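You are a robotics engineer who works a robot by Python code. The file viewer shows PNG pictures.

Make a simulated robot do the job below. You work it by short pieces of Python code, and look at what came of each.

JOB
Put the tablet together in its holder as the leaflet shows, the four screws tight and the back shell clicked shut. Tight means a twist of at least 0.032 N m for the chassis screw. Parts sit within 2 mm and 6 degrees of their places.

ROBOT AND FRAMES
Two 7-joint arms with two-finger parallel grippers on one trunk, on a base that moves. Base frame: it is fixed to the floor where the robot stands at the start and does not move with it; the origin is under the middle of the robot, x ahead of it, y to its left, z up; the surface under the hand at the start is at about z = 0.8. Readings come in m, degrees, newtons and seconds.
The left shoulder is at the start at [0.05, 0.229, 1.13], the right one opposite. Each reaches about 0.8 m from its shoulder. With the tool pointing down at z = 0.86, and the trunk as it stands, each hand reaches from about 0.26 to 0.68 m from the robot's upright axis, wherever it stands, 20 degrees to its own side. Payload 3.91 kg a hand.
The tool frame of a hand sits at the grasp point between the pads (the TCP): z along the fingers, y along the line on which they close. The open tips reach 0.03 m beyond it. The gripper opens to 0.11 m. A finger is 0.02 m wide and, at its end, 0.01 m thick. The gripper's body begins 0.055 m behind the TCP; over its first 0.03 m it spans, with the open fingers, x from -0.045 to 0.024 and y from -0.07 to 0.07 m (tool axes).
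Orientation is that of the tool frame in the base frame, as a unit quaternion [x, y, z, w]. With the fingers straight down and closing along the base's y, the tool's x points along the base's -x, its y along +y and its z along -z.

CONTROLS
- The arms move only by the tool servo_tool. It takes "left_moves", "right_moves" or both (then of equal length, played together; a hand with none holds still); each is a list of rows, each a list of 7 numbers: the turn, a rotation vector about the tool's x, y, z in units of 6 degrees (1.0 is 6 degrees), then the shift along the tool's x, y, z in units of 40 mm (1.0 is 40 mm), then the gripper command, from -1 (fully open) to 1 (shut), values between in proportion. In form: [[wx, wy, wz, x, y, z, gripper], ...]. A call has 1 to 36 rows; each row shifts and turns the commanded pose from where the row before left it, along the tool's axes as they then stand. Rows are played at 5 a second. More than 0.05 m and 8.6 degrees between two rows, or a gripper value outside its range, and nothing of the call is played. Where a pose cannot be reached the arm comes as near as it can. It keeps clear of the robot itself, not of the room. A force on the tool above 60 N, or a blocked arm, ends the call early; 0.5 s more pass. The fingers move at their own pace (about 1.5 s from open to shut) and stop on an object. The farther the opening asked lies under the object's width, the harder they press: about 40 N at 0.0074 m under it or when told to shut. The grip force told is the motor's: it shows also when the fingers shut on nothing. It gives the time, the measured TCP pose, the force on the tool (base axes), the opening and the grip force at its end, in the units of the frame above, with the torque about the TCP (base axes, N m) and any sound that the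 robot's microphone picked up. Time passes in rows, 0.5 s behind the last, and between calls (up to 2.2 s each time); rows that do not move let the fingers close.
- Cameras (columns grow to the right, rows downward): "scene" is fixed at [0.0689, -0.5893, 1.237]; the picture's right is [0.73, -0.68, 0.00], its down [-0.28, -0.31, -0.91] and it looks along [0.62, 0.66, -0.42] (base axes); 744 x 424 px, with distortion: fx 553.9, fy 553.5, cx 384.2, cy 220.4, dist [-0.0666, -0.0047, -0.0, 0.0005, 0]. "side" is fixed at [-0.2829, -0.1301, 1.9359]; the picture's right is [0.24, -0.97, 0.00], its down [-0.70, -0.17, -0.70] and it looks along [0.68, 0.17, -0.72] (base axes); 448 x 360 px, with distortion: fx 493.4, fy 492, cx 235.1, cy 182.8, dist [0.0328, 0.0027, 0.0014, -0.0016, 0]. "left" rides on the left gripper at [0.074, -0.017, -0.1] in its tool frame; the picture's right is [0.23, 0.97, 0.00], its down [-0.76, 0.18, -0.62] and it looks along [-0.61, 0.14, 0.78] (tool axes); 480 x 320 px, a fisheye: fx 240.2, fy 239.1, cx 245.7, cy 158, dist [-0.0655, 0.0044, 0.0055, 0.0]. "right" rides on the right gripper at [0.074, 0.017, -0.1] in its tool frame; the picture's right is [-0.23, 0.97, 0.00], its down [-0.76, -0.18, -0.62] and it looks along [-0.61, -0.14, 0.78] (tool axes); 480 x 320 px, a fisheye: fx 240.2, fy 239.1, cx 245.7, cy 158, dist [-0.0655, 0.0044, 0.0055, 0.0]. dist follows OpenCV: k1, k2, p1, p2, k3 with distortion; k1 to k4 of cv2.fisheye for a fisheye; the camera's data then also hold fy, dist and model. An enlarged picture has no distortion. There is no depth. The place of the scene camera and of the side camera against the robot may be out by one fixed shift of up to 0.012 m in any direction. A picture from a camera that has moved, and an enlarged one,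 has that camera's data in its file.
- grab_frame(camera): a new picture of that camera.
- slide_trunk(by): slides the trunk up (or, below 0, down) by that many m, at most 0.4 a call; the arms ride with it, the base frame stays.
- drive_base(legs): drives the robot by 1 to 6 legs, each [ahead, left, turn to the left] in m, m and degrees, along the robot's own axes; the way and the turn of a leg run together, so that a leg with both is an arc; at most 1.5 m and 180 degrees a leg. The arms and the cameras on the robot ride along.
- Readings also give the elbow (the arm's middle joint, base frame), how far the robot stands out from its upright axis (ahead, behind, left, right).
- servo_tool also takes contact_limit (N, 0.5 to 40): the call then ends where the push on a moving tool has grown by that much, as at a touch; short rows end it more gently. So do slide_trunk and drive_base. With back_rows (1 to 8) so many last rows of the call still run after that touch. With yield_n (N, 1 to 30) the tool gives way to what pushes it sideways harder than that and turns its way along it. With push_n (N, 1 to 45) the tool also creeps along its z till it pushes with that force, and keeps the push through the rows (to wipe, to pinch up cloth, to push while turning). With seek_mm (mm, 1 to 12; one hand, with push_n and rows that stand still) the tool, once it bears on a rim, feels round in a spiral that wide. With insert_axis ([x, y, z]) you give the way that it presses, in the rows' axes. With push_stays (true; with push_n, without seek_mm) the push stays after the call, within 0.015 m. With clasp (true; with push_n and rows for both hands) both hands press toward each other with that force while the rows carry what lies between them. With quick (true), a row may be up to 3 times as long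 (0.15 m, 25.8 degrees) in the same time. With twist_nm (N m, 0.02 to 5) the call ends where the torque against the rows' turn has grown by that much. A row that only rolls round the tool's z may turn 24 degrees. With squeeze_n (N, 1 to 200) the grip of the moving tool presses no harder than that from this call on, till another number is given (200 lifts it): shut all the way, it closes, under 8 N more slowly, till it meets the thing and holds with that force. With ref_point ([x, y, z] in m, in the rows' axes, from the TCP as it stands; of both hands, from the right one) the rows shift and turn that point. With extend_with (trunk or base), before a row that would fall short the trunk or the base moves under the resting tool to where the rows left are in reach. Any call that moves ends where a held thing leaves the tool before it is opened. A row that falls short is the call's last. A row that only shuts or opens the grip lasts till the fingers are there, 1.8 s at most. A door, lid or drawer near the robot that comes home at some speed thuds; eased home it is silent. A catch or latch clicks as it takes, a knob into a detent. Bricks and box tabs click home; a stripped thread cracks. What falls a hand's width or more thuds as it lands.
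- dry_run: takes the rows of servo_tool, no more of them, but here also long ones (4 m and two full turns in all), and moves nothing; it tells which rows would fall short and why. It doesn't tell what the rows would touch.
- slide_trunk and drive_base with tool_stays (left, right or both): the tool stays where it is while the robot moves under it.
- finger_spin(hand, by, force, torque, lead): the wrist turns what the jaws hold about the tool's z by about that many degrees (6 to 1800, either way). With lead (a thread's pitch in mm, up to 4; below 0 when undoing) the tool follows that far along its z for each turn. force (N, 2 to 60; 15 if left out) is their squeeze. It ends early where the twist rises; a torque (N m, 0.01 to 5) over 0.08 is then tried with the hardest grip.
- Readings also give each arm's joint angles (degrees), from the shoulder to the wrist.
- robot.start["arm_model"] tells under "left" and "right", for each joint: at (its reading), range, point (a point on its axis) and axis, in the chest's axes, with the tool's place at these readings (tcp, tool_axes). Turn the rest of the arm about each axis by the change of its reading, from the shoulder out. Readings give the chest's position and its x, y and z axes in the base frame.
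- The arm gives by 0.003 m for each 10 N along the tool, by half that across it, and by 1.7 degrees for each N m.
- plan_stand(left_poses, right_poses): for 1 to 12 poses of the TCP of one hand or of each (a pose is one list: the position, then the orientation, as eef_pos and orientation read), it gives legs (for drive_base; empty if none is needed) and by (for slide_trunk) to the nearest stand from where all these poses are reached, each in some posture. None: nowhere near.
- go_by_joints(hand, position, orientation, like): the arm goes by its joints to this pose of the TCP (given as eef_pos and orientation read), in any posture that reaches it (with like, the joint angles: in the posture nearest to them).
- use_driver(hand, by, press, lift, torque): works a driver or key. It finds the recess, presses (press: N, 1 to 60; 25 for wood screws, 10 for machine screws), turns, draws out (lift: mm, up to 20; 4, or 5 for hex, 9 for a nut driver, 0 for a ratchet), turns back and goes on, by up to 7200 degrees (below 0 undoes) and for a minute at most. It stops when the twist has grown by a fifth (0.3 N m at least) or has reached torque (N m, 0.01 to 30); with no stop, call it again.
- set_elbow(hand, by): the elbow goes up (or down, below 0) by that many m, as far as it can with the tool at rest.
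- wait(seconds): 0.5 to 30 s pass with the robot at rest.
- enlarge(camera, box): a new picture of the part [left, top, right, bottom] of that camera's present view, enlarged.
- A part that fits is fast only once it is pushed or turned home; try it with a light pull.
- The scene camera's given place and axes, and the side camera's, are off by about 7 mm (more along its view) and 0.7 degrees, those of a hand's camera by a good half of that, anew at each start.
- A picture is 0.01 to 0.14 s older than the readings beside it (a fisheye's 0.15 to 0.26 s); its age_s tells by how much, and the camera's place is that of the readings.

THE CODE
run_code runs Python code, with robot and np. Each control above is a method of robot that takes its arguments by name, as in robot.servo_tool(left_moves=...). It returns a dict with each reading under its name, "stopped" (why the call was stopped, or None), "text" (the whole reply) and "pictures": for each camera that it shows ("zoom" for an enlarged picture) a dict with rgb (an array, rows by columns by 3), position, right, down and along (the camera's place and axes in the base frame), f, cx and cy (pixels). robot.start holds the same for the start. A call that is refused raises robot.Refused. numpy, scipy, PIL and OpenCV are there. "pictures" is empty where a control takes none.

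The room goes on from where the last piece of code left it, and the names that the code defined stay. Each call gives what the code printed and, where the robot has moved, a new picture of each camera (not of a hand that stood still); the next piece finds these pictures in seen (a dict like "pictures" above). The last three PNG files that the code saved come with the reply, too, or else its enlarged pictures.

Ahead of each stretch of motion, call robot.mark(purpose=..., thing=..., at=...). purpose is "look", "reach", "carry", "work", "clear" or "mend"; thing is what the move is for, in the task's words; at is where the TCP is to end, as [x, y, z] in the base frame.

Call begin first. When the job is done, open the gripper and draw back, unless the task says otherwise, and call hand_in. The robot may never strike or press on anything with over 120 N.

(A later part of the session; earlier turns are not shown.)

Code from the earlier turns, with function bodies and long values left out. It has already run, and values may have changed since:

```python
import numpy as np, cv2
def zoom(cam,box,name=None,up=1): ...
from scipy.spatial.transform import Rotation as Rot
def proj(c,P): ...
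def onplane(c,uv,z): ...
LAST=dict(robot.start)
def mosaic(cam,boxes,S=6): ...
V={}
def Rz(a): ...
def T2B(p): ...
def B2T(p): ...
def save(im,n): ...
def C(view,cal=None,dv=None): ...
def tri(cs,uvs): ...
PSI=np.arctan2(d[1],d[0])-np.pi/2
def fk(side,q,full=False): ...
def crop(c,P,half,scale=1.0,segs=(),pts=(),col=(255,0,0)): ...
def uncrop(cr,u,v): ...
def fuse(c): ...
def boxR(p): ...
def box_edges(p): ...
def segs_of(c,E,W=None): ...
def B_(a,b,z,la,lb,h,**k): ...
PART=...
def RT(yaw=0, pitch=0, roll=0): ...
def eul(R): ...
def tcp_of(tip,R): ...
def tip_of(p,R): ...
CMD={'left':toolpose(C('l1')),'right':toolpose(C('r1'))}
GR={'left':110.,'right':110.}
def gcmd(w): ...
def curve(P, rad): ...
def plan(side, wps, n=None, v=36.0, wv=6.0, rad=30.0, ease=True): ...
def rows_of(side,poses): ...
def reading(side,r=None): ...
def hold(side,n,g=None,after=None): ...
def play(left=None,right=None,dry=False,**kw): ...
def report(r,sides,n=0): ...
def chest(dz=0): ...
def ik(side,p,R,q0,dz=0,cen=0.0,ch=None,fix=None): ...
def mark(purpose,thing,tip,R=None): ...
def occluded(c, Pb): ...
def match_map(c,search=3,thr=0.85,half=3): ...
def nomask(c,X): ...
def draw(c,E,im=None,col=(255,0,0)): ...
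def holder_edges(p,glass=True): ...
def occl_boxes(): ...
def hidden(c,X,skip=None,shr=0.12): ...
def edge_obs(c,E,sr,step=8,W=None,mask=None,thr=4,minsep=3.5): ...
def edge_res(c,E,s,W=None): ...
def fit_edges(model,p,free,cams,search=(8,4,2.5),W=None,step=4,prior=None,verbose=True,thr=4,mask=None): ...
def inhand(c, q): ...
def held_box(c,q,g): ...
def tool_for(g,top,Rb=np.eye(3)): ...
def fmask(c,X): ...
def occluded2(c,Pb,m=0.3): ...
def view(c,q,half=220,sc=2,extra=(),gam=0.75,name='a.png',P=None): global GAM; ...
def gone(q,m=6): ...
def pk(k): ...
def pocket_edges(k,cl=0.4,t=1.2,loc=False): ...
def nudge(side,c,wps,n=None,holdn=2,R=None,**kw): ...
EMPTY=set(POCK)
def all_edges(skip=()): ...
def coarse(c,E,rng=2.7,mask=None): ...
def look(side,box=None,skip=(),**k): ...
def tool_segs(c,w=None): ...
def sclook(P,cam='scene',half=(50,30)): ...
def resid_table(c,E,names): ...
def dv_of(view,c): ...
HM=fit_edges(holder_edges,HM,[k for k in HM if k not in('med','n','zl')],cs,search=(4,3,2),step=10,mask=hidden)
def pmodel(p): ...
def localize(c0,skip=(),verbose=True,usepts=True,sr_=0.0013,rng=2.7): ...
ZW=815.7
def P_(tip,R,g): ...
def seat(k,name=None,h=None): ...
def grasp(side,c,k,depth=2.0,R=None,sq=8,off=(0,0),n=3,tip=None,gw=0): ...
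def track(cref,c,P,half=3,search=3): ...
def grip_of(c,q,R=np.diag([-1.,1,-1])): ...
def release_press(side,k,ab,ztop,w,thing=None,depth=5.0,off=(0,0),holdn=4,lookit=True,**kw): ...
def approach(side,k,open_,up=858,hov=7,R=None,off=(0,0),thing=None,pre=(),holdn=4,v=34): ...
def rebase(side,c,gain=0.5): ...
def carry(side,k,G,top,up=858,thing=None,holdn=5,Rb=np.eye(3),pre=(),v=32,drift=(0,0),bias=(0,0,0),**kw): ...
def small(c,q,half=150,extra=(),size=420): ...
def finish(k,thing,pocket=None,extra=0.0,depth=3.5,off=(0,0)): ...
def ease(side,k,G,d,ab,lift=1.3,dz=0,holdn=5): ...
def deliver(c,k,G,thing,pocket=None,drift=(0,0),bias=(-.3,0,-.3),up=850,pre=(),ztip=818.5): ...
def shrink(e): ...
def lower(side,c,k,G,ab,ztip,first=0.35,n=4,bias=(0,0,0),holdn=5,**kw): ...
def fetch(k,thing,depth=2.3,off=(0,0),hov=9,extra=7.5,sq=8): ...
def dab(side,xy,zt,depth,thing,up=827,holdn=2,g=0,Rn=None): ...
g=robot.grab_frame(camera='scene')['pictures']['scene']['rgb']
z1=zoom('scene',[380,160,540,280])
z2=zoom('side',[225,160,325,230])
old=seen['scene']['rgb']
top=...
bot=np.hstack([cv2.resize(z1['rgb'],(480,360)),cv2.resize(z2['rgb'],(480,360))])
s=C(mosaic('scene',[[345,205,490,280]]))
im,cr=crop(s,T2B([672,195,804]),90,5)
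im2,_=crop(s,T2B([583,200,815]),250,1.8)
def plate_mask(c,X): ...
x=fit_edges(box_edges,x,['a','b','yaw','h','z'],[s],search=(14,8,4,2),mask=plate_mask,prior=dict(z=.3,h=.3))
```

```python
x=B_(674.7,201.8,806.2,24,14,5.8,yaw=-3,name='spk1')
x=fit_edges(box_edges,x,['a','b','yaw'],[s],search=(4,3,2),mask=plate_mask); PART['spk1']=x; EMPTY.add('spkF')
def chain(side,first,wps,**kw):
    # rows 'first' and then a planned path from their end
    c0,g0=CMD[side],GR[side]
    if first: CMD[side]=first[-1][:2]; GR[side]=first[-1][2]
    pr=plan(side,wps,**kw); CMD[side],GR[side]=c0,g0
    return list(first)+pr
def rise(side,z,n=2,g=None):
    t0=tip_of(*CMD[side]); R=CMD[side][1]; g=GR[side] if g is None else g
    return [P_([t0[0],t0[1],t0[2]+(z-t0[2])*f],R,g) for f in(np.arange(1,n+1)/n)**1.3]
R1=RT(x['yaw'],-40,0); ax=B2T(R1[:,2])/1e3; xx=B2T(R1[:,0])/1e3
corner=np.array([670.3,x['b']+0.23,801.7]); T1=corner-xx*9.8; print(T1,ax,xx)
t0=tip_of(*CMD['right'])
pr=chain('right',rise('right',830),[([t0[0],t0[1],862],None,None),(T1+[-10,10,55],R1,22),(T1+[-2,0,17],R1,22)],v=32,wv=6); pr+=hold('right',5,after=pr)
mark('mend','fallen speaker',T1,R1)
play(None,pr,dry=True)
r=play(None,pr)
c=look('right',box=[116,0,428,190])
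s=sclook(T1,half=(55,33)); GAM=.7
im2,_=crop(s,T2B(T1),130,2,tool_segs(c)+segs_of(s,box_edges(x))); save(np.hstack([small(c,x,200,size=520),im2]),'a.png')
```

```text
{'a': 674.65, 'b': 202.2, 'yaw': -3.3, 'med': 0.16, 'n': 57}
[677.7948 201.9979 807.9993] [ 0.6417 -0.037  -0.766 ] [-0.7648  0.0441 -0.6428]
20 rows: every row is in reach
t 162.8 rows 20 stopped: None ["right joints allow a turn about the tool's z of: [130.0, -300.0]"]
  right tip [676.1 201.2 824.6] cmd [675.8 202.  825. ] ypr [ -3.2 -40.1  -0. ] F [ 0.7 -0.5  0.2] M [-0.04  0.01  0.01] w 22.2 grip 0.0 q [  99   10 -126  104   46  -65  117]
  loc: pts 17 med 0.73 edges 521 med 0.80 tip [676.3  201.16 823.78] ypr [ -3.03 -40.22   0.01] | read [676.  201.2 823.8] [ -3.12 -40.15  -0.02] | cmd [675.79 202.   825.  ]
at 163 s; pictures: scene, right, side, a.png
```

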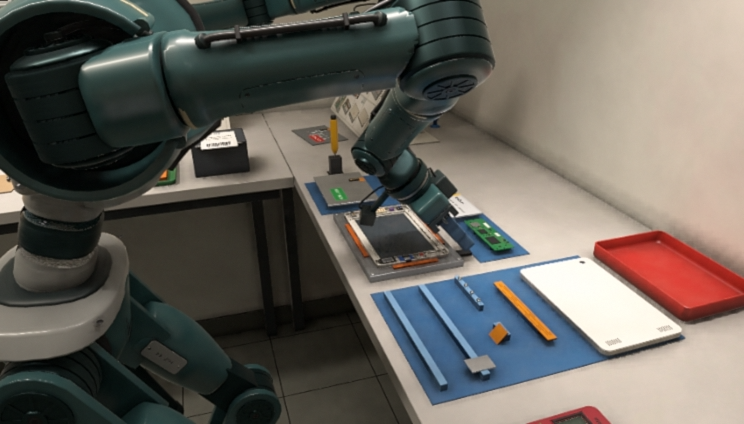

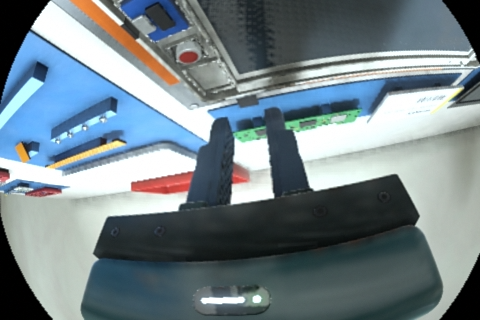

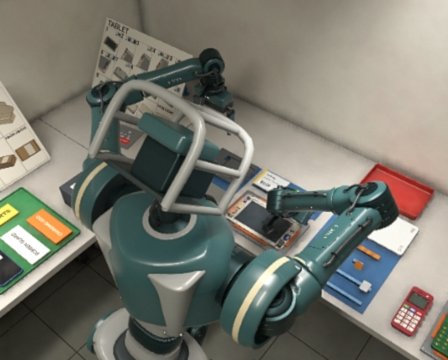

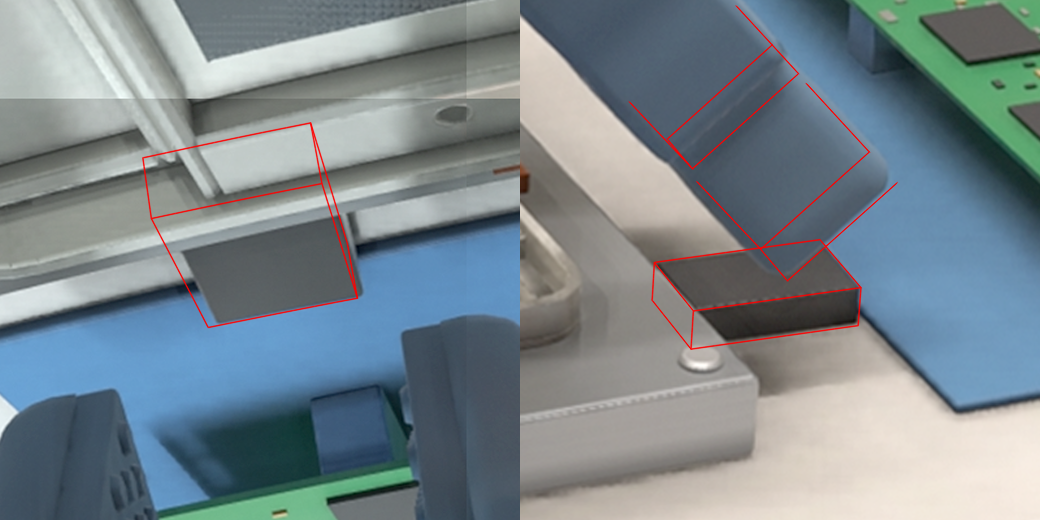

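```python
x['b']+=0.4; rebase('right',c); t0=c['tip']; t=T1+[-.2,0.1,0.3]
pr=plan('right',[(t+[0,0,8],R1,None),(t,R1,None)],n=5,rad=3); pr+=hold('right',1,after=pr); pr+=hold('right',1,0,after=pr); pr+=hold('right',2,after=pr)
r=play(None,pr,squeeze_n=12)
c=look('right',box=[116,0,428,190],skip=['spk1'])
g=inhand(c,x); g['t'][1]=0; g['R']=Rot.from_euler('y',-0,degrees=True).as_matrix()@(Rz(PSI).T@c['R']).T@Rot.from_euler('z',eul(c['R'])[0],degrees=True).as_matrix(); G=g; print(G)
s=sclook(T1,half=(55,33))
im2,_=crop(s,T2B(T1),130,2,tool_segs(c)+segs_of(s,box_edges(held_box(c,x,G)))); save(im2,'a.png')
```

```text
t 165.5 rows 9 stopped: None ["right joints allow a turn about the tool's z of: [130.0, -300.0]"]
  right tip [678.5 200.2 807.4] cmd [677.6 202.1 808.3] ypr [ -3.5 -39.9   0. ] F [-0.5 -0.  -0.4] M [ 0.01  0.   -0.04] w 13.3 grip 9.9 q [  97   10 -127  102   44  -65  117]
  loc: pts 12 med 1.05 edges 377 med 0.89 tip [676.58 201.25 808.47] ypr [ -3.37 -39.91   0.08] | read [678.2 201.2 807.6] [ -3.41 -39.97  -0.01] | cmd [677.59 202.1  808.3 ]
{'R': array([[-0.767 ,  0.    , -0.6416],
       [-0.0009,  1.    ,  0.001 ],
       [ 0.6416,  0.0013, -0.767 ]]), 't': array([2.9931, 0.    , 0.4518])}
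at 166 s; pictures: scene, right, side, a.png
```

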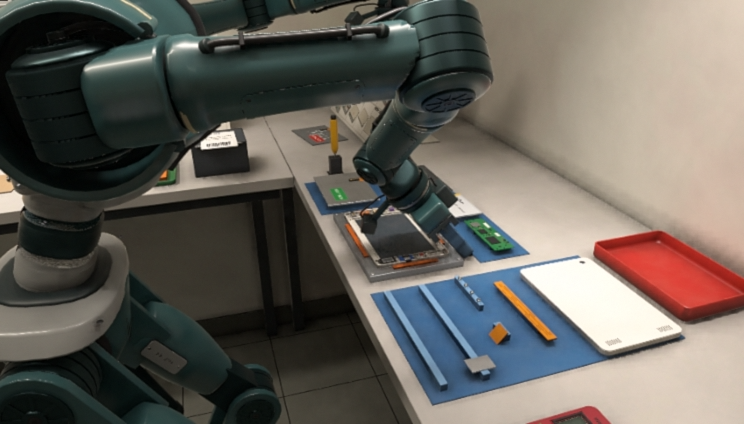

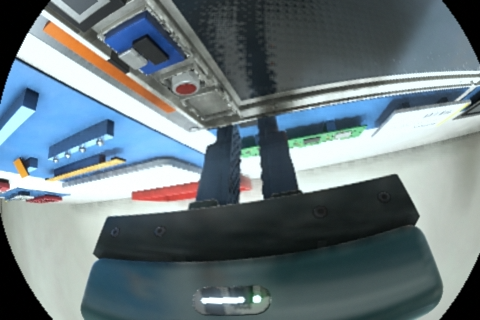

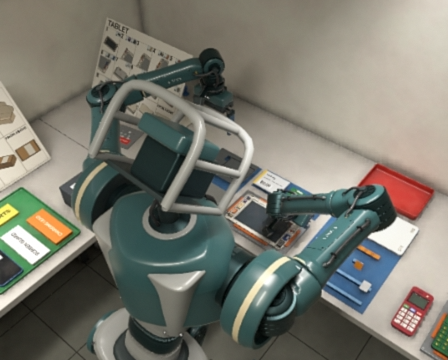

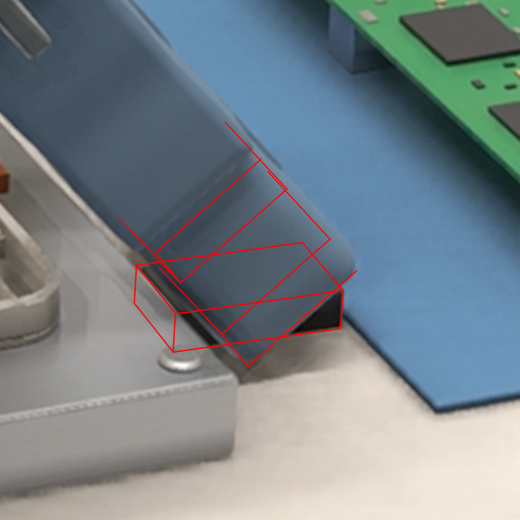

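```python
import warnings; warnings.filterwarnings('ignore')
PART['spk1']['held']=1; G['t']+=np.array([0.5,0,-0.6]); rebase('right',c); t0=c['tip']
Rb=Rot.from_euler('y',90,degrees=True).as_matrix(); top=np.array([569.5+2.9,28,811.4+12])
tip,R2=tool_for(G,top+[0,0,5],Rb); print(tip,eul(R2))
pr=chain('right',rise('right',830,3),[([t0[0],t0[1],870],RT(-3,-30),None),([tip[0]+5,tip[1]+10,865],R2,None),(tip,R2,None)],v=30,wv=7); pr+=hold('right',5,after=pr)
mark('mend','fallen speaker',tip-[0,0,5],R2)
d=play(None,pr,dry=True)
if 'every row' in d['text']:
    r=play(None,pr); c=look('right',box=[116,20,428,200]); q=held_box(c,x,G)
    s=sclook(top,half=(55,33)); f=fit_edges(box_edges,q,['a','z'],[c,s],search=(10,6,3),mask=fmask); print({k:round(q[k],2) for k in('a','b','z','pitch')})
    im2,_=crop(s,T2B(top),130,2,tool_segs(c)+segs_of(s,box_edges(q))); save(np.hstack([small(c,q,200,size=520),im2]),'a.png')
```

```text
[574.5275  28.0002 825.6256] [-0.     50.0885  0.0762]
26 rows: every row is in reach
t 170.8 rows 26 stopped: None ["right joints allow a turn about the tool's z of: [150.0, -200.0]"]
  right tip [575.3  28.9 824.8] cmd [574.5  28.  825.6] ypr [-0.3 50.1 -0. ] F [ 0.1 -1.6 -0.6] M [-0.04  0.01  0.01] w 13.3 grip 10.5 q [  85   22 -117   55  128 -108   29]
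  loc: pts 10 med 0.36 edges 482 med 0.30 tip [575.15  28.06 824.69] ypr [-0.22 50.22  0.04] | read [575.   28.1 824.6] [-0.26 50.16  0.03] | cmd [574.53  28.   825.63]
{'a': 572.76, 'z': 826.53, 'med': 0.64, 'n': 186}
{'a': np.float64(573.03), 'b': np.float64(28.07), 'z': np.float64(827.47), 'pitch': np.float64(89.87)}
at 171 s; pictures: scene, right, side, a.png
```

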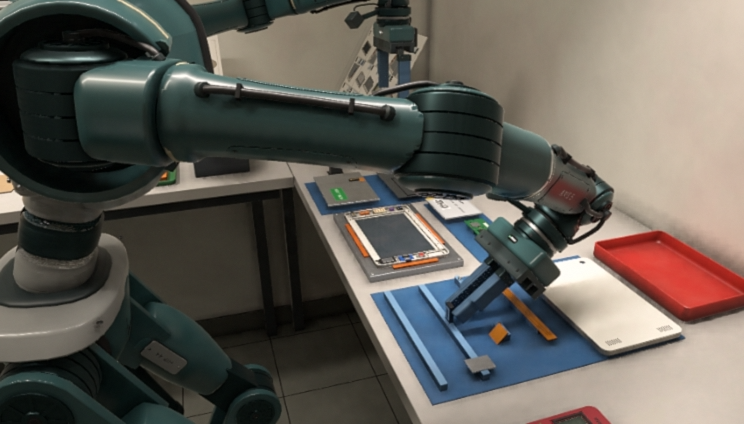

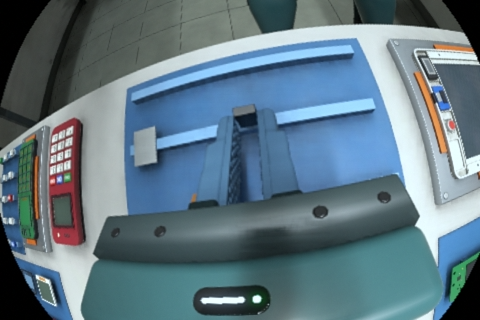

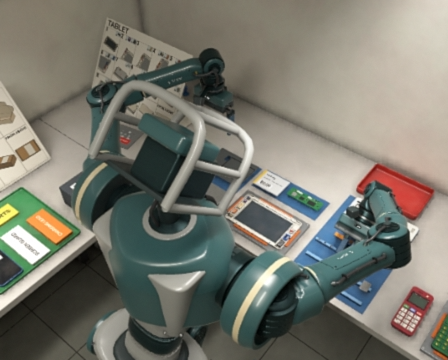

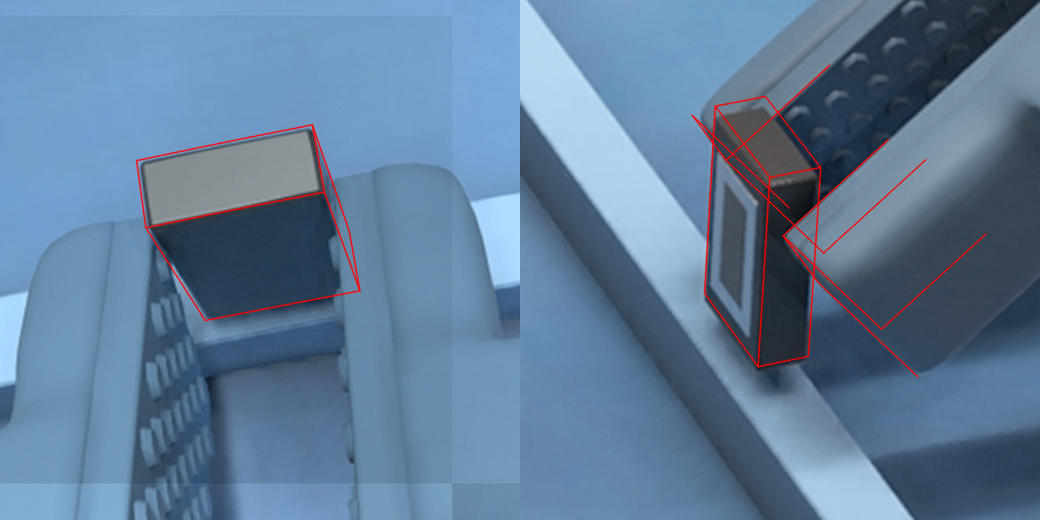

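```python
rebase('right',c,0); t0=c['tip']; R2=CMD['right'][1]
pr=[P_(t0+[-.1,0,-1.5],R2,0),P_(t0+[-.2,0,-2.8],R2,0),P_(t0+[-.2,0,-3.7],R2,0),P_(t0+[-.2,0,-3.7],R2,0)]; pr+=hold('right',2,after=pr)
r=play(None,pr)
pr=hold('right',1,19)+hold('right',1,32)
R3=RT(0,-45,0); T3=np.array([571.2,28,822.]); ax=B2T(R3[:,2])/1e3
pr=chain('right',pr,[([575,28,836],RT(0,20),32),([568,28,836],RT(0,-25),32),(T3-ax*3+[0,0,3],R3,26)],v=30,wv=7,rad=6); pr+=hold('right',5,after=pr)
d=play(None,pr,dry=True)
if 'every row' in d['text'] and r['right_wrist_force'][2]>0.8:
    r=play(None,pr); c=look('right',box=[116,0,428,190])
    x=B_(572.4,28,823.4,24,14,5.8,pitch=90,name='spk1',held=1)
    s=sclook(top,half=(55,33)); x=fit_edges(box_edges,x,['a','b','yaw'],[c,s],search=(10,6,3),mask=fmask)
    im2,_=crop(s,T2B(top),130,2,tool_segs(c)+segs_of(s,box_edges(x))); save(np.hstack([small(c,x,200,size=520),im2]),'a.png')
```

```text
t 172.1 rows 6 stopped: None ["right joints allow a turn about the tool's z of: [150.0, -200.0]"]
  right tip [574.6  29.  821.8] cmd [575.   28.1 821. ] ypr [-0.3 50.3  0.1] F [ 0.2 -0.1  1.4] M [0.   0.01 0.02] w 13.3 grip 10.9 q [  84   22 -117   54  128 -108   29]
24 rows: every row is in reach
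t 177.5 rows 24 stopped: None ["right joints allow a turn about the tool's z of: [170.0, -290.0]"]
  right tip [568.3  28.8 826. ] cmd [569.1  28.  827.1] ypr [ -0.4 -44.8  -0.1] F [0.5 0.4 0.5] M [-0.03  0.02 -0.02] w 26.9 grip 0.0 q [  84   57 -123  138   11  -74  104]
  loc: pts 7 med 0.51 edges 706 med 0.76 tip [568.89  28.89 826.57] ypr [ -0.3  -44.81   0.01] | read [568.8  27.8 826.5] [ -0.24 -44.82  -0.12] | cmd [569.08  28.   827.12]
{'a': 573.61, 'b': 28.54, 'yaw': -0.93, 'med': 0.11, 'n': 184}
at 178 s; pictures: scene, right, side, a.png
```

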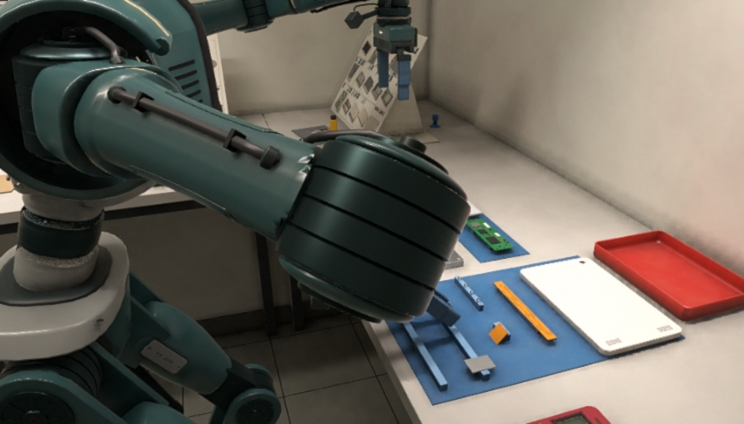

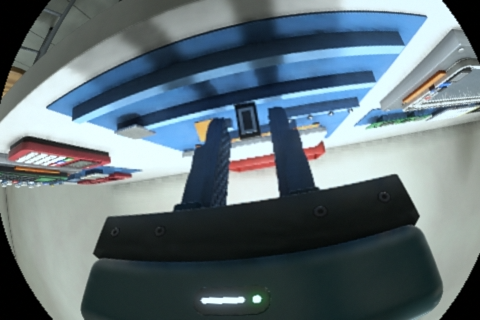

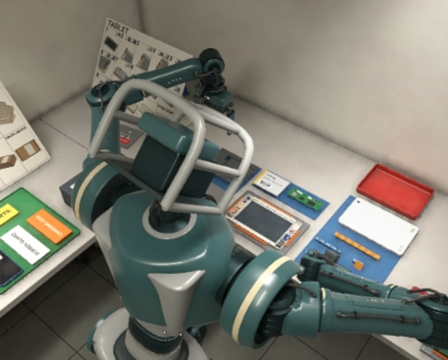

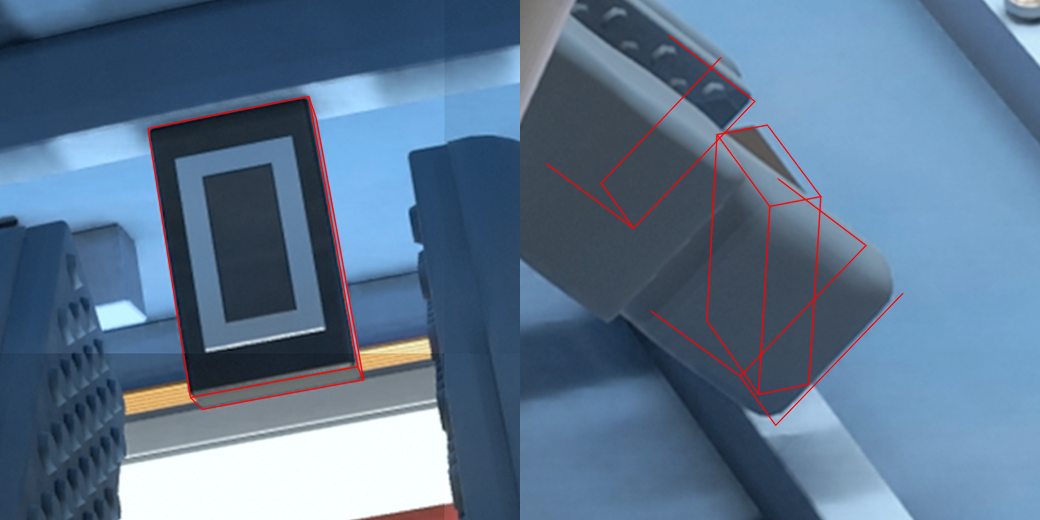

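```python
rebase('right',c); t=np.array([570.7,28.6,823.8])
pr=plan('right',[(t,R3,22)],n=3); pr+=hold('right',1,after=pr); pr+=hold('right',1,0,after=pr)
r=play(None,pr,squeeze_n=8)
if 12<r['right_width']*1e3<14.5:
    R=RT(0); zt=801.5+9.5
    pr=chain('right',rise('right',832,2),[([582,28.5,842],RT(0,-22),None),([594,28.5,832],R,None),([594,28.5,zt+3],R,None)],v=30,wv=6,rad=8); pr+=hold('right',4,after=pr)
    r=play(None,pr); c=look('right')
    x=B_(0,0,0,24,14,5.8,pitch=-45,name='spk1',held=1); x['a'],x['b'],x['z']=c['tip']+[-1.06-2.05,0,1.06+2.05]
    s=sclook(c['tip'],half=(55,33)); x=fit_edges(box_edges,x,['a','z','pitch'],[c,s],search=(14,8,4),mask=fmask,prior=dict(pitch=2))
    im2,_=crop(s,T2B(c['tip']),130,2,tool_segs(c)+segs_of(s,box_edges(x))); save(np.hstack([small(c,x,200,size=520),im2]),'a.png')
    print(box_edges(x)[:,:2,2].min())
```

```text
t 179.8 rows 5 stopped: None ["right joints allow a turn about the tool's z of: [170.0, -290.0]"]
  right tip [571.   28.5 823.5] cmd [570.7  28.6 823.8] ypr [  0.3 -44.7  -0.1] F [0.7 0.1 1. ] M [ 0.02 -0.01 -0.02] w 13.6 grip 6.9 q [  84   57 -123  138   10  -73  104]
t 183.3 rows 17 stopped: None ["right joints allow a turn about the tool's z of: [110.0, -230.0]"]
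  right tip [594.4  30.2 814.6] cmd [594.   28.5 814. ] ypr [ 0.2 -0.2  0.2] F [-0.1  0.3  0.2] M [-0.02  0.    0.02] w 13.5 grip 6.3 q [  96   45 -116  107   88  -68   60]
  loc: pts 4 med 0.34 edges 470 med 0.41 tip [593.77  29.33 814.25] ypr [ 0.2  -0.16  0.07] | read [594.7  30.1 814.5] [ 0.22 -0.21  0.11] | cmd [594.   28.5 814. ]
{'a': 591.33, 'z': 815.65, 'pitch': -43.77, 'med': 0.54, 'n': 110}
803.162495286545
at 183 s; pictures: scene, right, side, a.png
```

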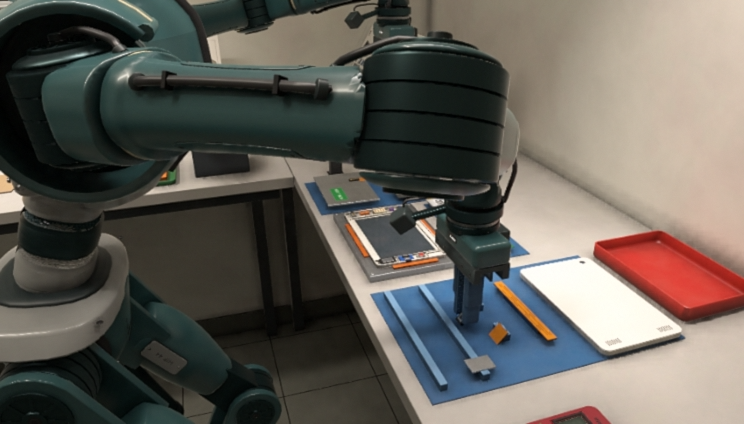

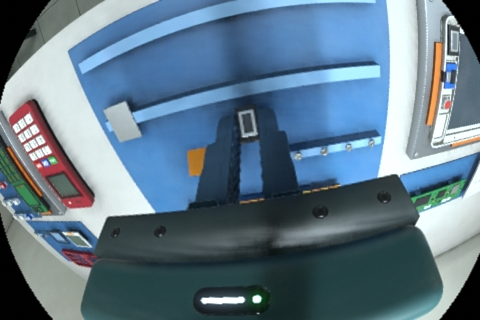

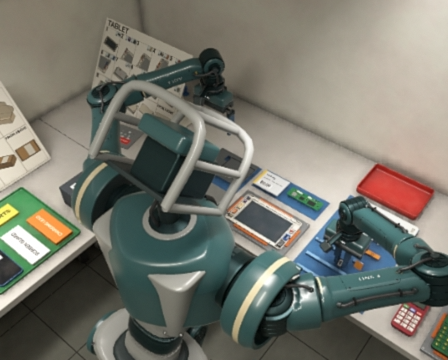

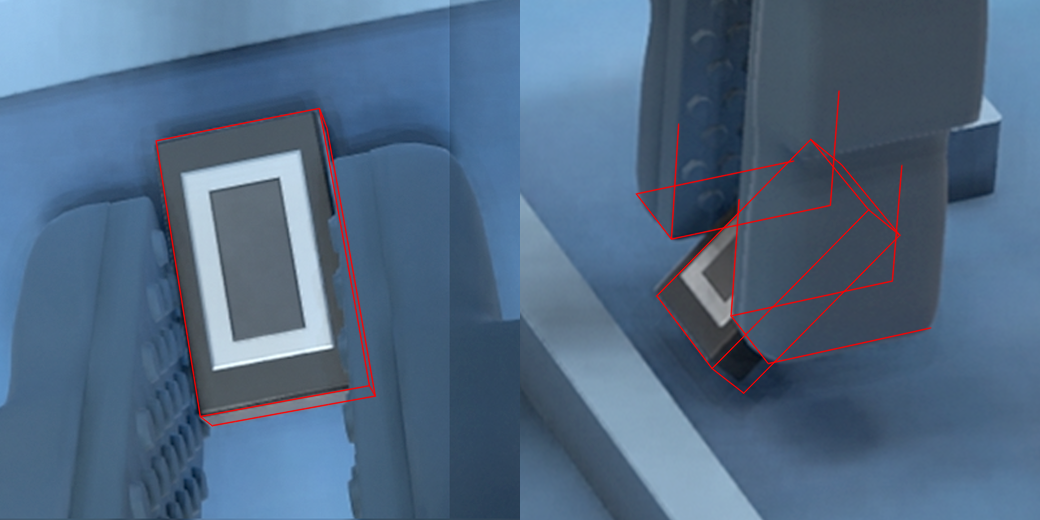

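```python
rebase('right',c,0); t0=c['tip']; R=CMD['right'][1]
pr=[P_(t0+[0,0,-1.6],R,0),P_(t0+[0,0,-3.0],R,0),P_(t0+[0,0,-3.0],R,0),P_(t0+[0,0,-3.0],R,22)]; pr+=hold('right',4,after=pr)
r=play(None,pr); c=look('right')
x=B_(597,29.3,807.3,24,14,5.8,name='spk1',held=0)
x=fit_edges(box_edges,x,['a','b','yaw'],[c],search=(40,20,8,4),mask=fmask); PART['spk1']=x
save(small(c,x,200,size=520),'a.png')
```

```text
t 185.6 rows 8 stopped: None ["right joints allow a turn about the tool's z of: [110.0, -230.0]"]
  right tip [593.5  28.8 811.5] cmd [593.8  29.3 811.2] ypr [ 0.1 -0.2  0.2] F [-0.7  1.1 -1.1] M [-0.05  0.01 -0.02] w 21.4 grip 0.1 q [  96   45 -116  106   88  -68   60]
  loc: pts 3 med 0.31 edges 435 med 0.36 tip [593.83  29.23 811.34] ypr [ 0.18 -0.18  0.07] | read [594.1  28.5 811.2] [ 0.21 -0.23  0.09] | cmd [593.77  29.33 811.25]
{'a': 597.45, 'b': 28.78, 'yaw': 0.28, 'med': 0.38, 'n': 128}
at 186 s; pictures: scene, right, side, a.png
```

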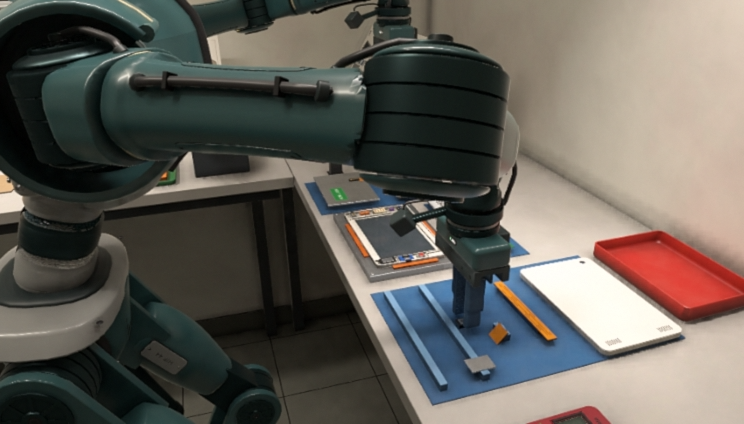

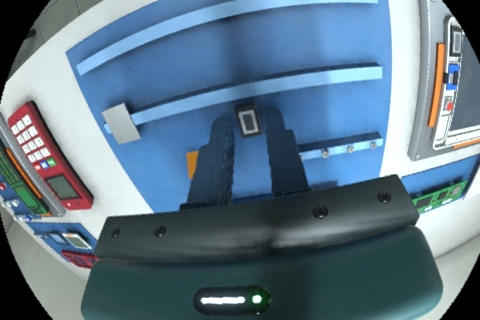

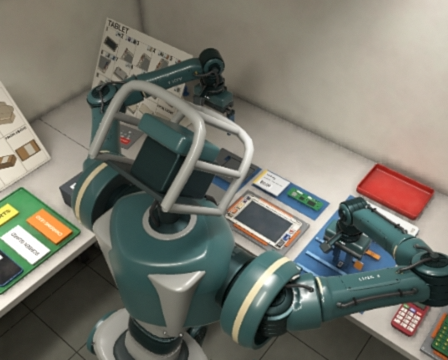

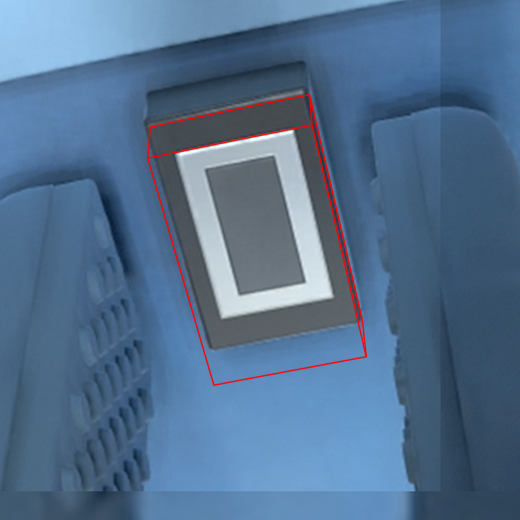

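```python
x=fit_edges(box_edges,{**x,'a':594.6,'yaw':0},['a','b','yaw'],[c],search=(6,4,3),mask=fmask); PART['spk1']=x; ch=c
c=grasp('right',c,'spk1',2.1,R=RT(0.2))
x=fit_edges(box_edges,x,['a','b'],[c],search=(6,4,3),mask=fmask); G=grip_of(c,x); print(G['t'],track(ch,c,[x['a'],x['b'],x['z']],5))
if 12<LAST['right_width']*1e3<14.5 and -3.2<G['t'][2]<-0.7:
    PART['spk1']['held']=1; rebase('right',c); a,b=pk('spkF'); tip,R=tool_for(G,[a,b,ZW+3.5+5.8]); t0=c['tip']
    mark('mend','fallen speaker',tip-[0,0,4],R)
    pr=chain('right',rise('right',820,2),[([t0[0],t0[1],855],None,None),([tip[0],tip[1],855],R,None),(tip,R,None)],v=32); pr+=hold('right',5,after=pr)
    r=play(None,pr); c=look('right'); q=held_box(c,x,G); i1=small(c,q,220,[pocket_edges('spkF')]); print(q['a']-a,q['b']-b)
    c,q=lower('right',c,'spk1',G,(a,b),818.3)
    save(np.hstack([i1,small(c,q,170,[pocket_edges('spkF')])]),'a.png')
```

```text
{'a': 594.08, 'b': 29.13, 'yaw': 0.05, 'med': 0.52, 'n': 160}
t 187.7 rows 7 stopped: None ["right joints allow a turn about the tool's z of: [110.0, -230.0]"]
  right tip [593.1  28.6 806.1] cmd [594.1  29.1 805.2] ypr [ 0.1 -0.1  0.1] F [-0.6  0.4 -0.3] M [0.   0.02 0.  ] w 13.3 grip 10.9 q [  95   45 -116  106   87  -67   60]
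  loc: pts 2 med 0.51 edges 418 med 0.35 tip [593.51  28.48 805.34] ypr [ 0.2  -0.08  0.08] | read [593.6  28.6 806. ] [ 0.19 -0.15  0.15] | cmd [594.08  29.13 805.2 ]
{'a': 594.07, 'b': 28.54, 'med': 0.39, 'n': 83}
[-0.5711  0.     -1.9557] (0.99, array([ 0.455 , -0.7827], dtype=float32))
t 191.2 rows 17 stopped: None ["right joints allow a turn about the tool's z of: [100.0, -240.0]"]
  right tip [622.1 195.7 824.4] cmd [621.9 194.8 823. ] ypr [0.1 0.  0. ] F [ 0.5  0.6 -0.1] M [0.02 0.03 0.  ] w 13.3 grip 10.5 q [  93   17 -110   90   93  -71   71]
  loc: pts 2 med 0.18 edges 625 med 0.52 tip [621.19 194.66 825.42] ypr [ 0.12 -0.03 -0.02] | read [621.6 195.2 824.6] [ 0.17 -0.01 -0.05] | cmd [621.94 194.8  823.04]
-0.7508931173362043 -0.13895271253619512
t 193.1 rows 9 stopped: None ["right joints allow a turn about the tool's z of: [100.0, -240.0]"]
  right tip [624.  195.7 817.4] cmd [621.6 194.7 818.3] ypr [ 0.1 -0.1  0. ] F [0.  0.7 2.4] M [-0.05 -0.01 -0.03] w 13.3 grip 10.5 q [  92   16 -110   89   92  -71   71]
  loc: pts 2 med 0.28 edges 577 med 0.52 tip [622.84 195.5  818.5 ] ypr [ 0.08 -0.13 -0.  ] | read [623.1 195.7 817.5] [ 0.09 -0.13 -0.03] | cmd [621.64 194.74 818.3 ]
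  part off by [0.89 0.7 ] foot z 814.66 yaw 0.08
at 193 s; pictures: scene, right, side, a.png
```

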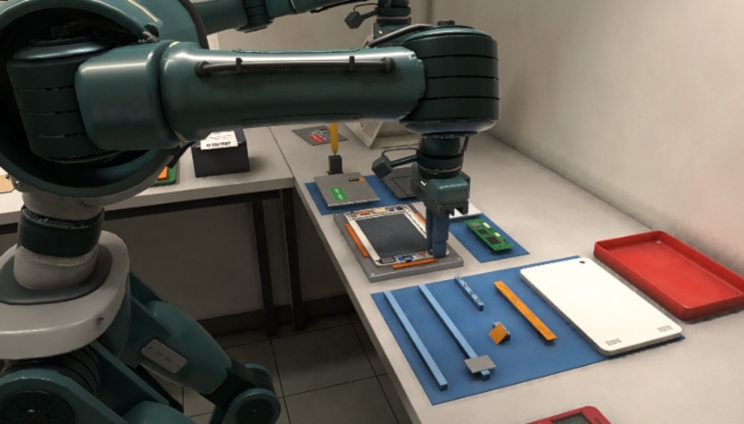

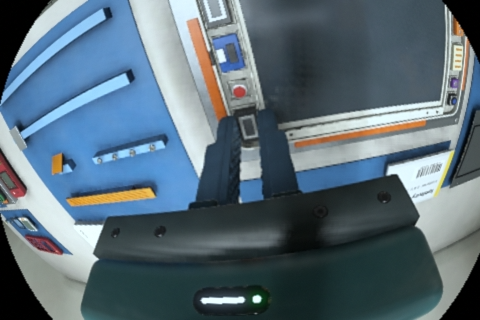

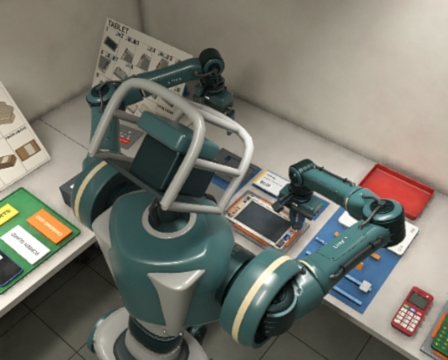

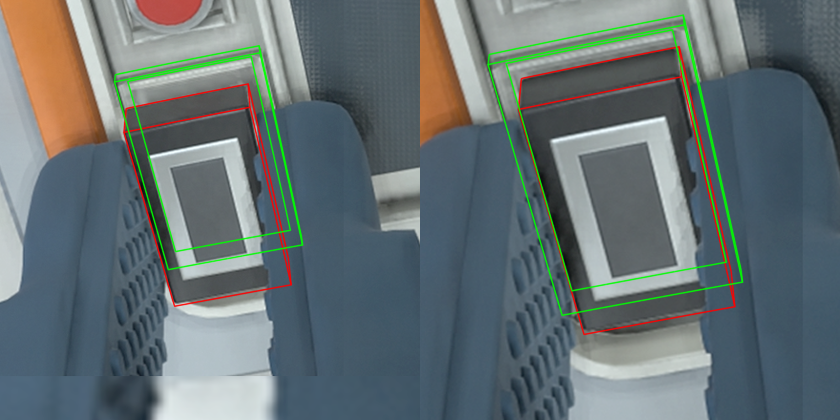

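```python
PART['spk1'].update(yaw=0,pitch=0)
c,ok=finish('spk1','speaker',pocket='spkF',extra=0.1,depth=4.5)
```

```text
t 197.3 rows 12 stopped: None ["right joints allow a turn about the tool's z of: [100.0, -240.0]"]
  right tip [624.2 195.  819.7] cmd [622.5 194.8 815. ] ypr [ 0.1 -0.1 -0.1] F [-1.4 -1.  13.2] M [-0.09  0.08 -0.01] w 0.0 grip 18.0 q [  92   17 -110   88   92  -71   70]
  loc: pts 5 med 0.65 edges 608 med 0.67 tip [623.57 194.75 819.73] ypr [ 0.14 -0.16 -0.16] | read [624.5 194.7 819.1] [ 0.15 -0.13 -0.08] | cmd [622.51 194.8  815.  ]
  pressed at 819.73, expected 819.50 OK
at 197 s; pictures: scene, right, side, s.png
```

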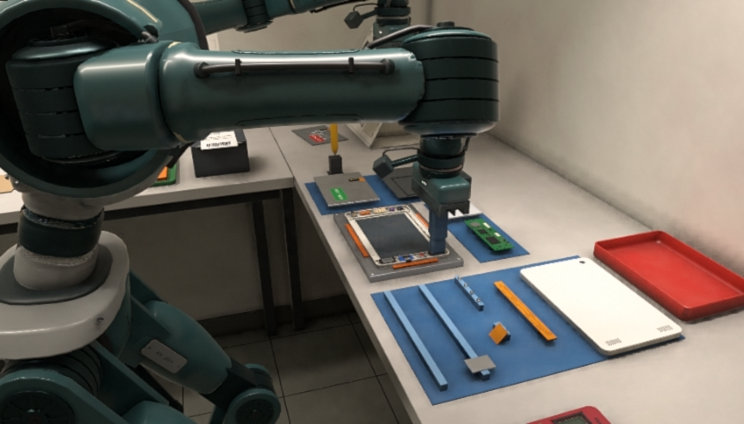

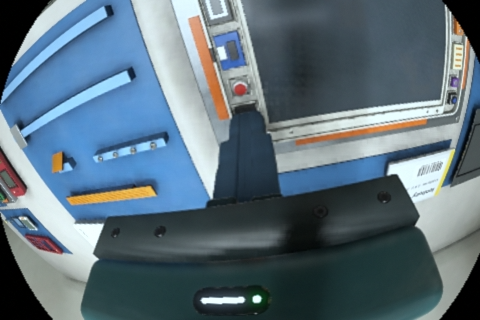

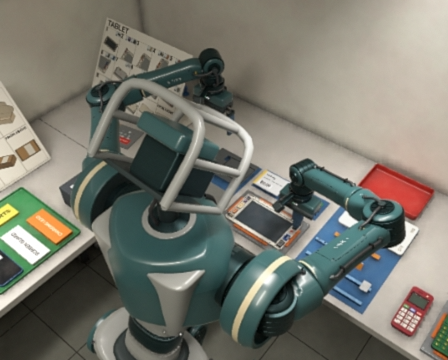

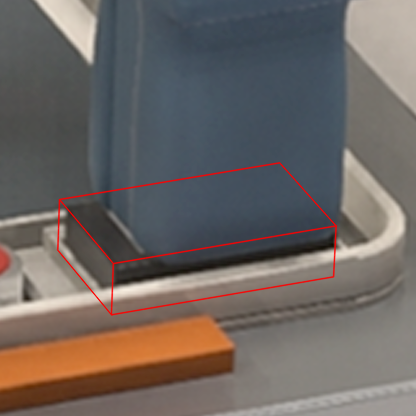

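```python
V['l2']=fuse(mosaic('left',[[60,0,400,156]]))
cl=localize(C('l2'))
GAM=0.8; D0=np.array([563,622,880.])
ims=[];CRD={}
for nm,cc,h in(('sc1',C('sc1'),230),('l2',cl,330),('l1',C('l1'),330),('si0',C('si0'),150)):
    im,CRD[nm]=crop(cc,T2B(D0),h,240/h,[(T2B([563,622,800]),T2B([563,622,950]))]); ims.append(im[:480,:480])
save(np.vstack([np.hstack(ims[:2]),np.hstack(ims[2:])]),'a.png')
```

```text
loc: pts 36 med 0.42 edges 530 med 0.37 tip [669.32 539.47 992.35] ypr [-0.29 -0.21 -0.13] | read [670.4 539.8 993. ] [-0.21 -0.14 -0.03] | cmd [670.4 539.5 990. ]
at 197 s; pictures: a.png
```

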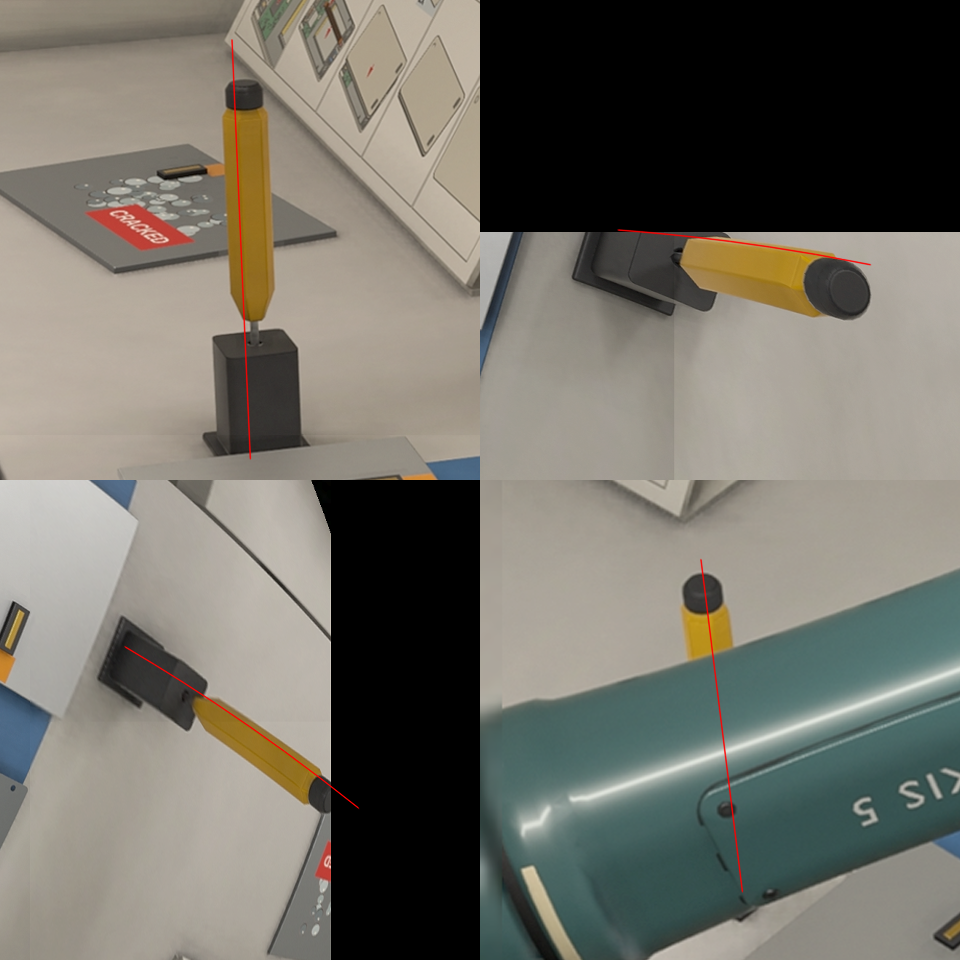

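```python
cams={'sc1':C('sc1'),'l2':cl,'l1':C('l1'),'si0':C('si0')}
def tri_px(d): 
    cs=[cams[k] for k in d]; uv=[uncrop(CRD[k],*d[k]) for k in d]; X=tri(cs,uv); return B2T(X),[round(float(np.linalg.norm(proj(c_,X)-u)),1) for c_,u in zip(cs,uv)]
DTOP,e=tri_px({'sc1':(243.5,85),'l2':(848-480,293),'si0':(702-480,586-480)}); print('cap top',DTOP,e)
DHOLE,e=tri_px({'sc1':(255,343),'l2':(679-480,257),'l1':(189,697-480)}); print('hole',DHOLE,e)
p=PART['disp']; p=fit_edges(box_edges,p,['a','b','z','la','lb','yaw','h'],[C(v) for v in('sc1','r3','r4','si0','l0','l1')]+[cl],search=(4,3,2),step=8,prior=dict(h=.5,z=.5),mask=lambda c,X:hidden(c,X,skip='disp')); PART['disp']=p
rebase('left',cl,1.0)
RL=RT(90+p['yaw']); TD=np.array([p['a'],p['b']-1.5,p['z']])
pl=plan('left',[(TD+[20,-5,110],RL,110),(TD+[0,0,12],RL,110)],v=30,wv=7)
q=np.array(LAST['left_joint angles']); pc,Rc=chest(0.008)
for pp_,R_,g in pl[::3]+pl[-1:]:
    q,e,m=ik('left',pp_,R_,q,dz=0.008); P,RR,pts=fk('left',q,True); el=B2T(pc+Rc@pts[3]); wr=B2T(pc+Rc@pts[5])
    t=np.clip((DTOP-el)@(wr-el)/((wr-el)@(wr-el)),0,1); print(tip_of(pp_,R_).round(0),q.round(0),'elbow',el.round(0),'forearm axis to cap %.0f'%np.linalg.norm(el+t*(wr-el)-DTOP))
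save(np.zeros((8,8,3),np.uint8),'a.png')
```

```text
cap top [567.9536 628.9263 932.0382] [0.4, 4.2, 1.4]
hole [567.6534 628.5979 841.2435] [3.1, 3.1, 4.4]
{'a': 558.03, 'b': 510.17, 'z': 815.4, 'la': 100.42, 'lb': 154.98, 'yaw': -1.2, 'h': 3.41, 'med': 0.29, 'n': 850}
[668. 539. 991.] [  93.   53.  -81.   89.  -88.  101. -142.] elbow [ 418.  698. 1152.] forearm axis to cap 249
[649. 532. 978.] [  92.   55.  -82.   94.  -88.   99. -121.] elbow [ 409.  706. 1147.] forearm axis to cap 243
[628. 523. 962.] [ 90.  58. -82. 101. -89.  97. -96.] elbow [ 398.  714. 1142.] forearm axis to cap 236
[607. 515. 946.] [ 89.  60. -83. 107. -89.  96. -72.] elbow [ 389.  721. 1137.] forearm axis to cap 230
[588. 508. 931.] [ 87.  62. -84. 111. -90.  94. -48.] elbow [ 382.  726. 1132.] forearm axis to cap 222
[566. 507. 868.] [ 80.  64. -88. 116. -97.  86. -39.] elbow [ 369.  732. 1112.] forearm axis to cap 182
[558. 509. 827.] [  76.   64.  -91.  116. -102.   81.  -38.] elbow [ 365.  733. 1100.] forearm axis to cap 154
[558. 509. 827.] [  76.   64.  -91.  116. -102.   81.  -38.] elbow [ 365.  733. 1100.] forearm axis to cap 154
at 197 s; pictures: a.png
```

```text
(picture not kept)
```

```python
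t0=tip_of(*CMD['right'])
pr=chain('right',rise('right',832,2),[([t0[0],t0[1],870],None,None),([572,62,905],RT(0),0)],v=28)
pl+=hold('left',5,after=pl)
mark('reach','new display',TD-[0,0,2],RL)
r=play(pl,pr)
cl=look('left',box=[20,0,420,190]); 
cr_=look('right',box=[190,0,470,190])
s=sclook(TD,half=(62,35)); GAM=.7
im2,_=crop(s,T2B(TD),300,1.1,tool_segs(cl)+segs_of(s,box_edges(p))); save(im2,'a.png')
save(cv2.resize(draw(cr_,holder_edges(HM))[:1100,1700:2850],None,fx=.8,fy=.8,interpolation=cv2.INTER_AREA),'b.png')
```

```text
t 202.2 rows 24 stopped: None ["left joints allow a turn about the tool's z of: [130.0, -210.0]", "right joints allow a turn about the tool's z of: [110.0, -230.0]"]
  left tip [560.6 509.1 825. ] cmd [558.  508.7 827.4] ypr [88.9 -0.1  0.1] F [0.8 0.7 1. ] M [-0.02  0.    0.06] w 109.8 grip 0.1 q [  77   64  -91  116 -101   81  -38]
  right tip [573.8  64.8 905. ] cmd [572.  62. 905.] ypr [ 0.1 -0.  -0.1] F [0.5 0.7 0.7] M [-0.    0.03  0.02] w 0.0 grip 17.6 q [ 104   44 -109  113   96  -78   66]
  loc: pts 27 med 0.51 edges 259 med 0.61 tip [560.03 508.54 826.09] ypr [88.95 -0.03  0.12] | read [561.3 509.4 824.9] [88.93 -0.06  0.07] | cmd [558.03 508.67 827.4 ]
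  loc: pts 42 med 0.48 edges 1187 med 0.51 tip [573.75  64.63 904.44] ypr [ 0.08  0.06 -0.13] | read [574.3  64.6 904.4] [ 0.07  0.02 -0.14] | cmd [572.  62. 905.]
at 202 s; pictures: scene, right, left, side, a.png, b.png
```

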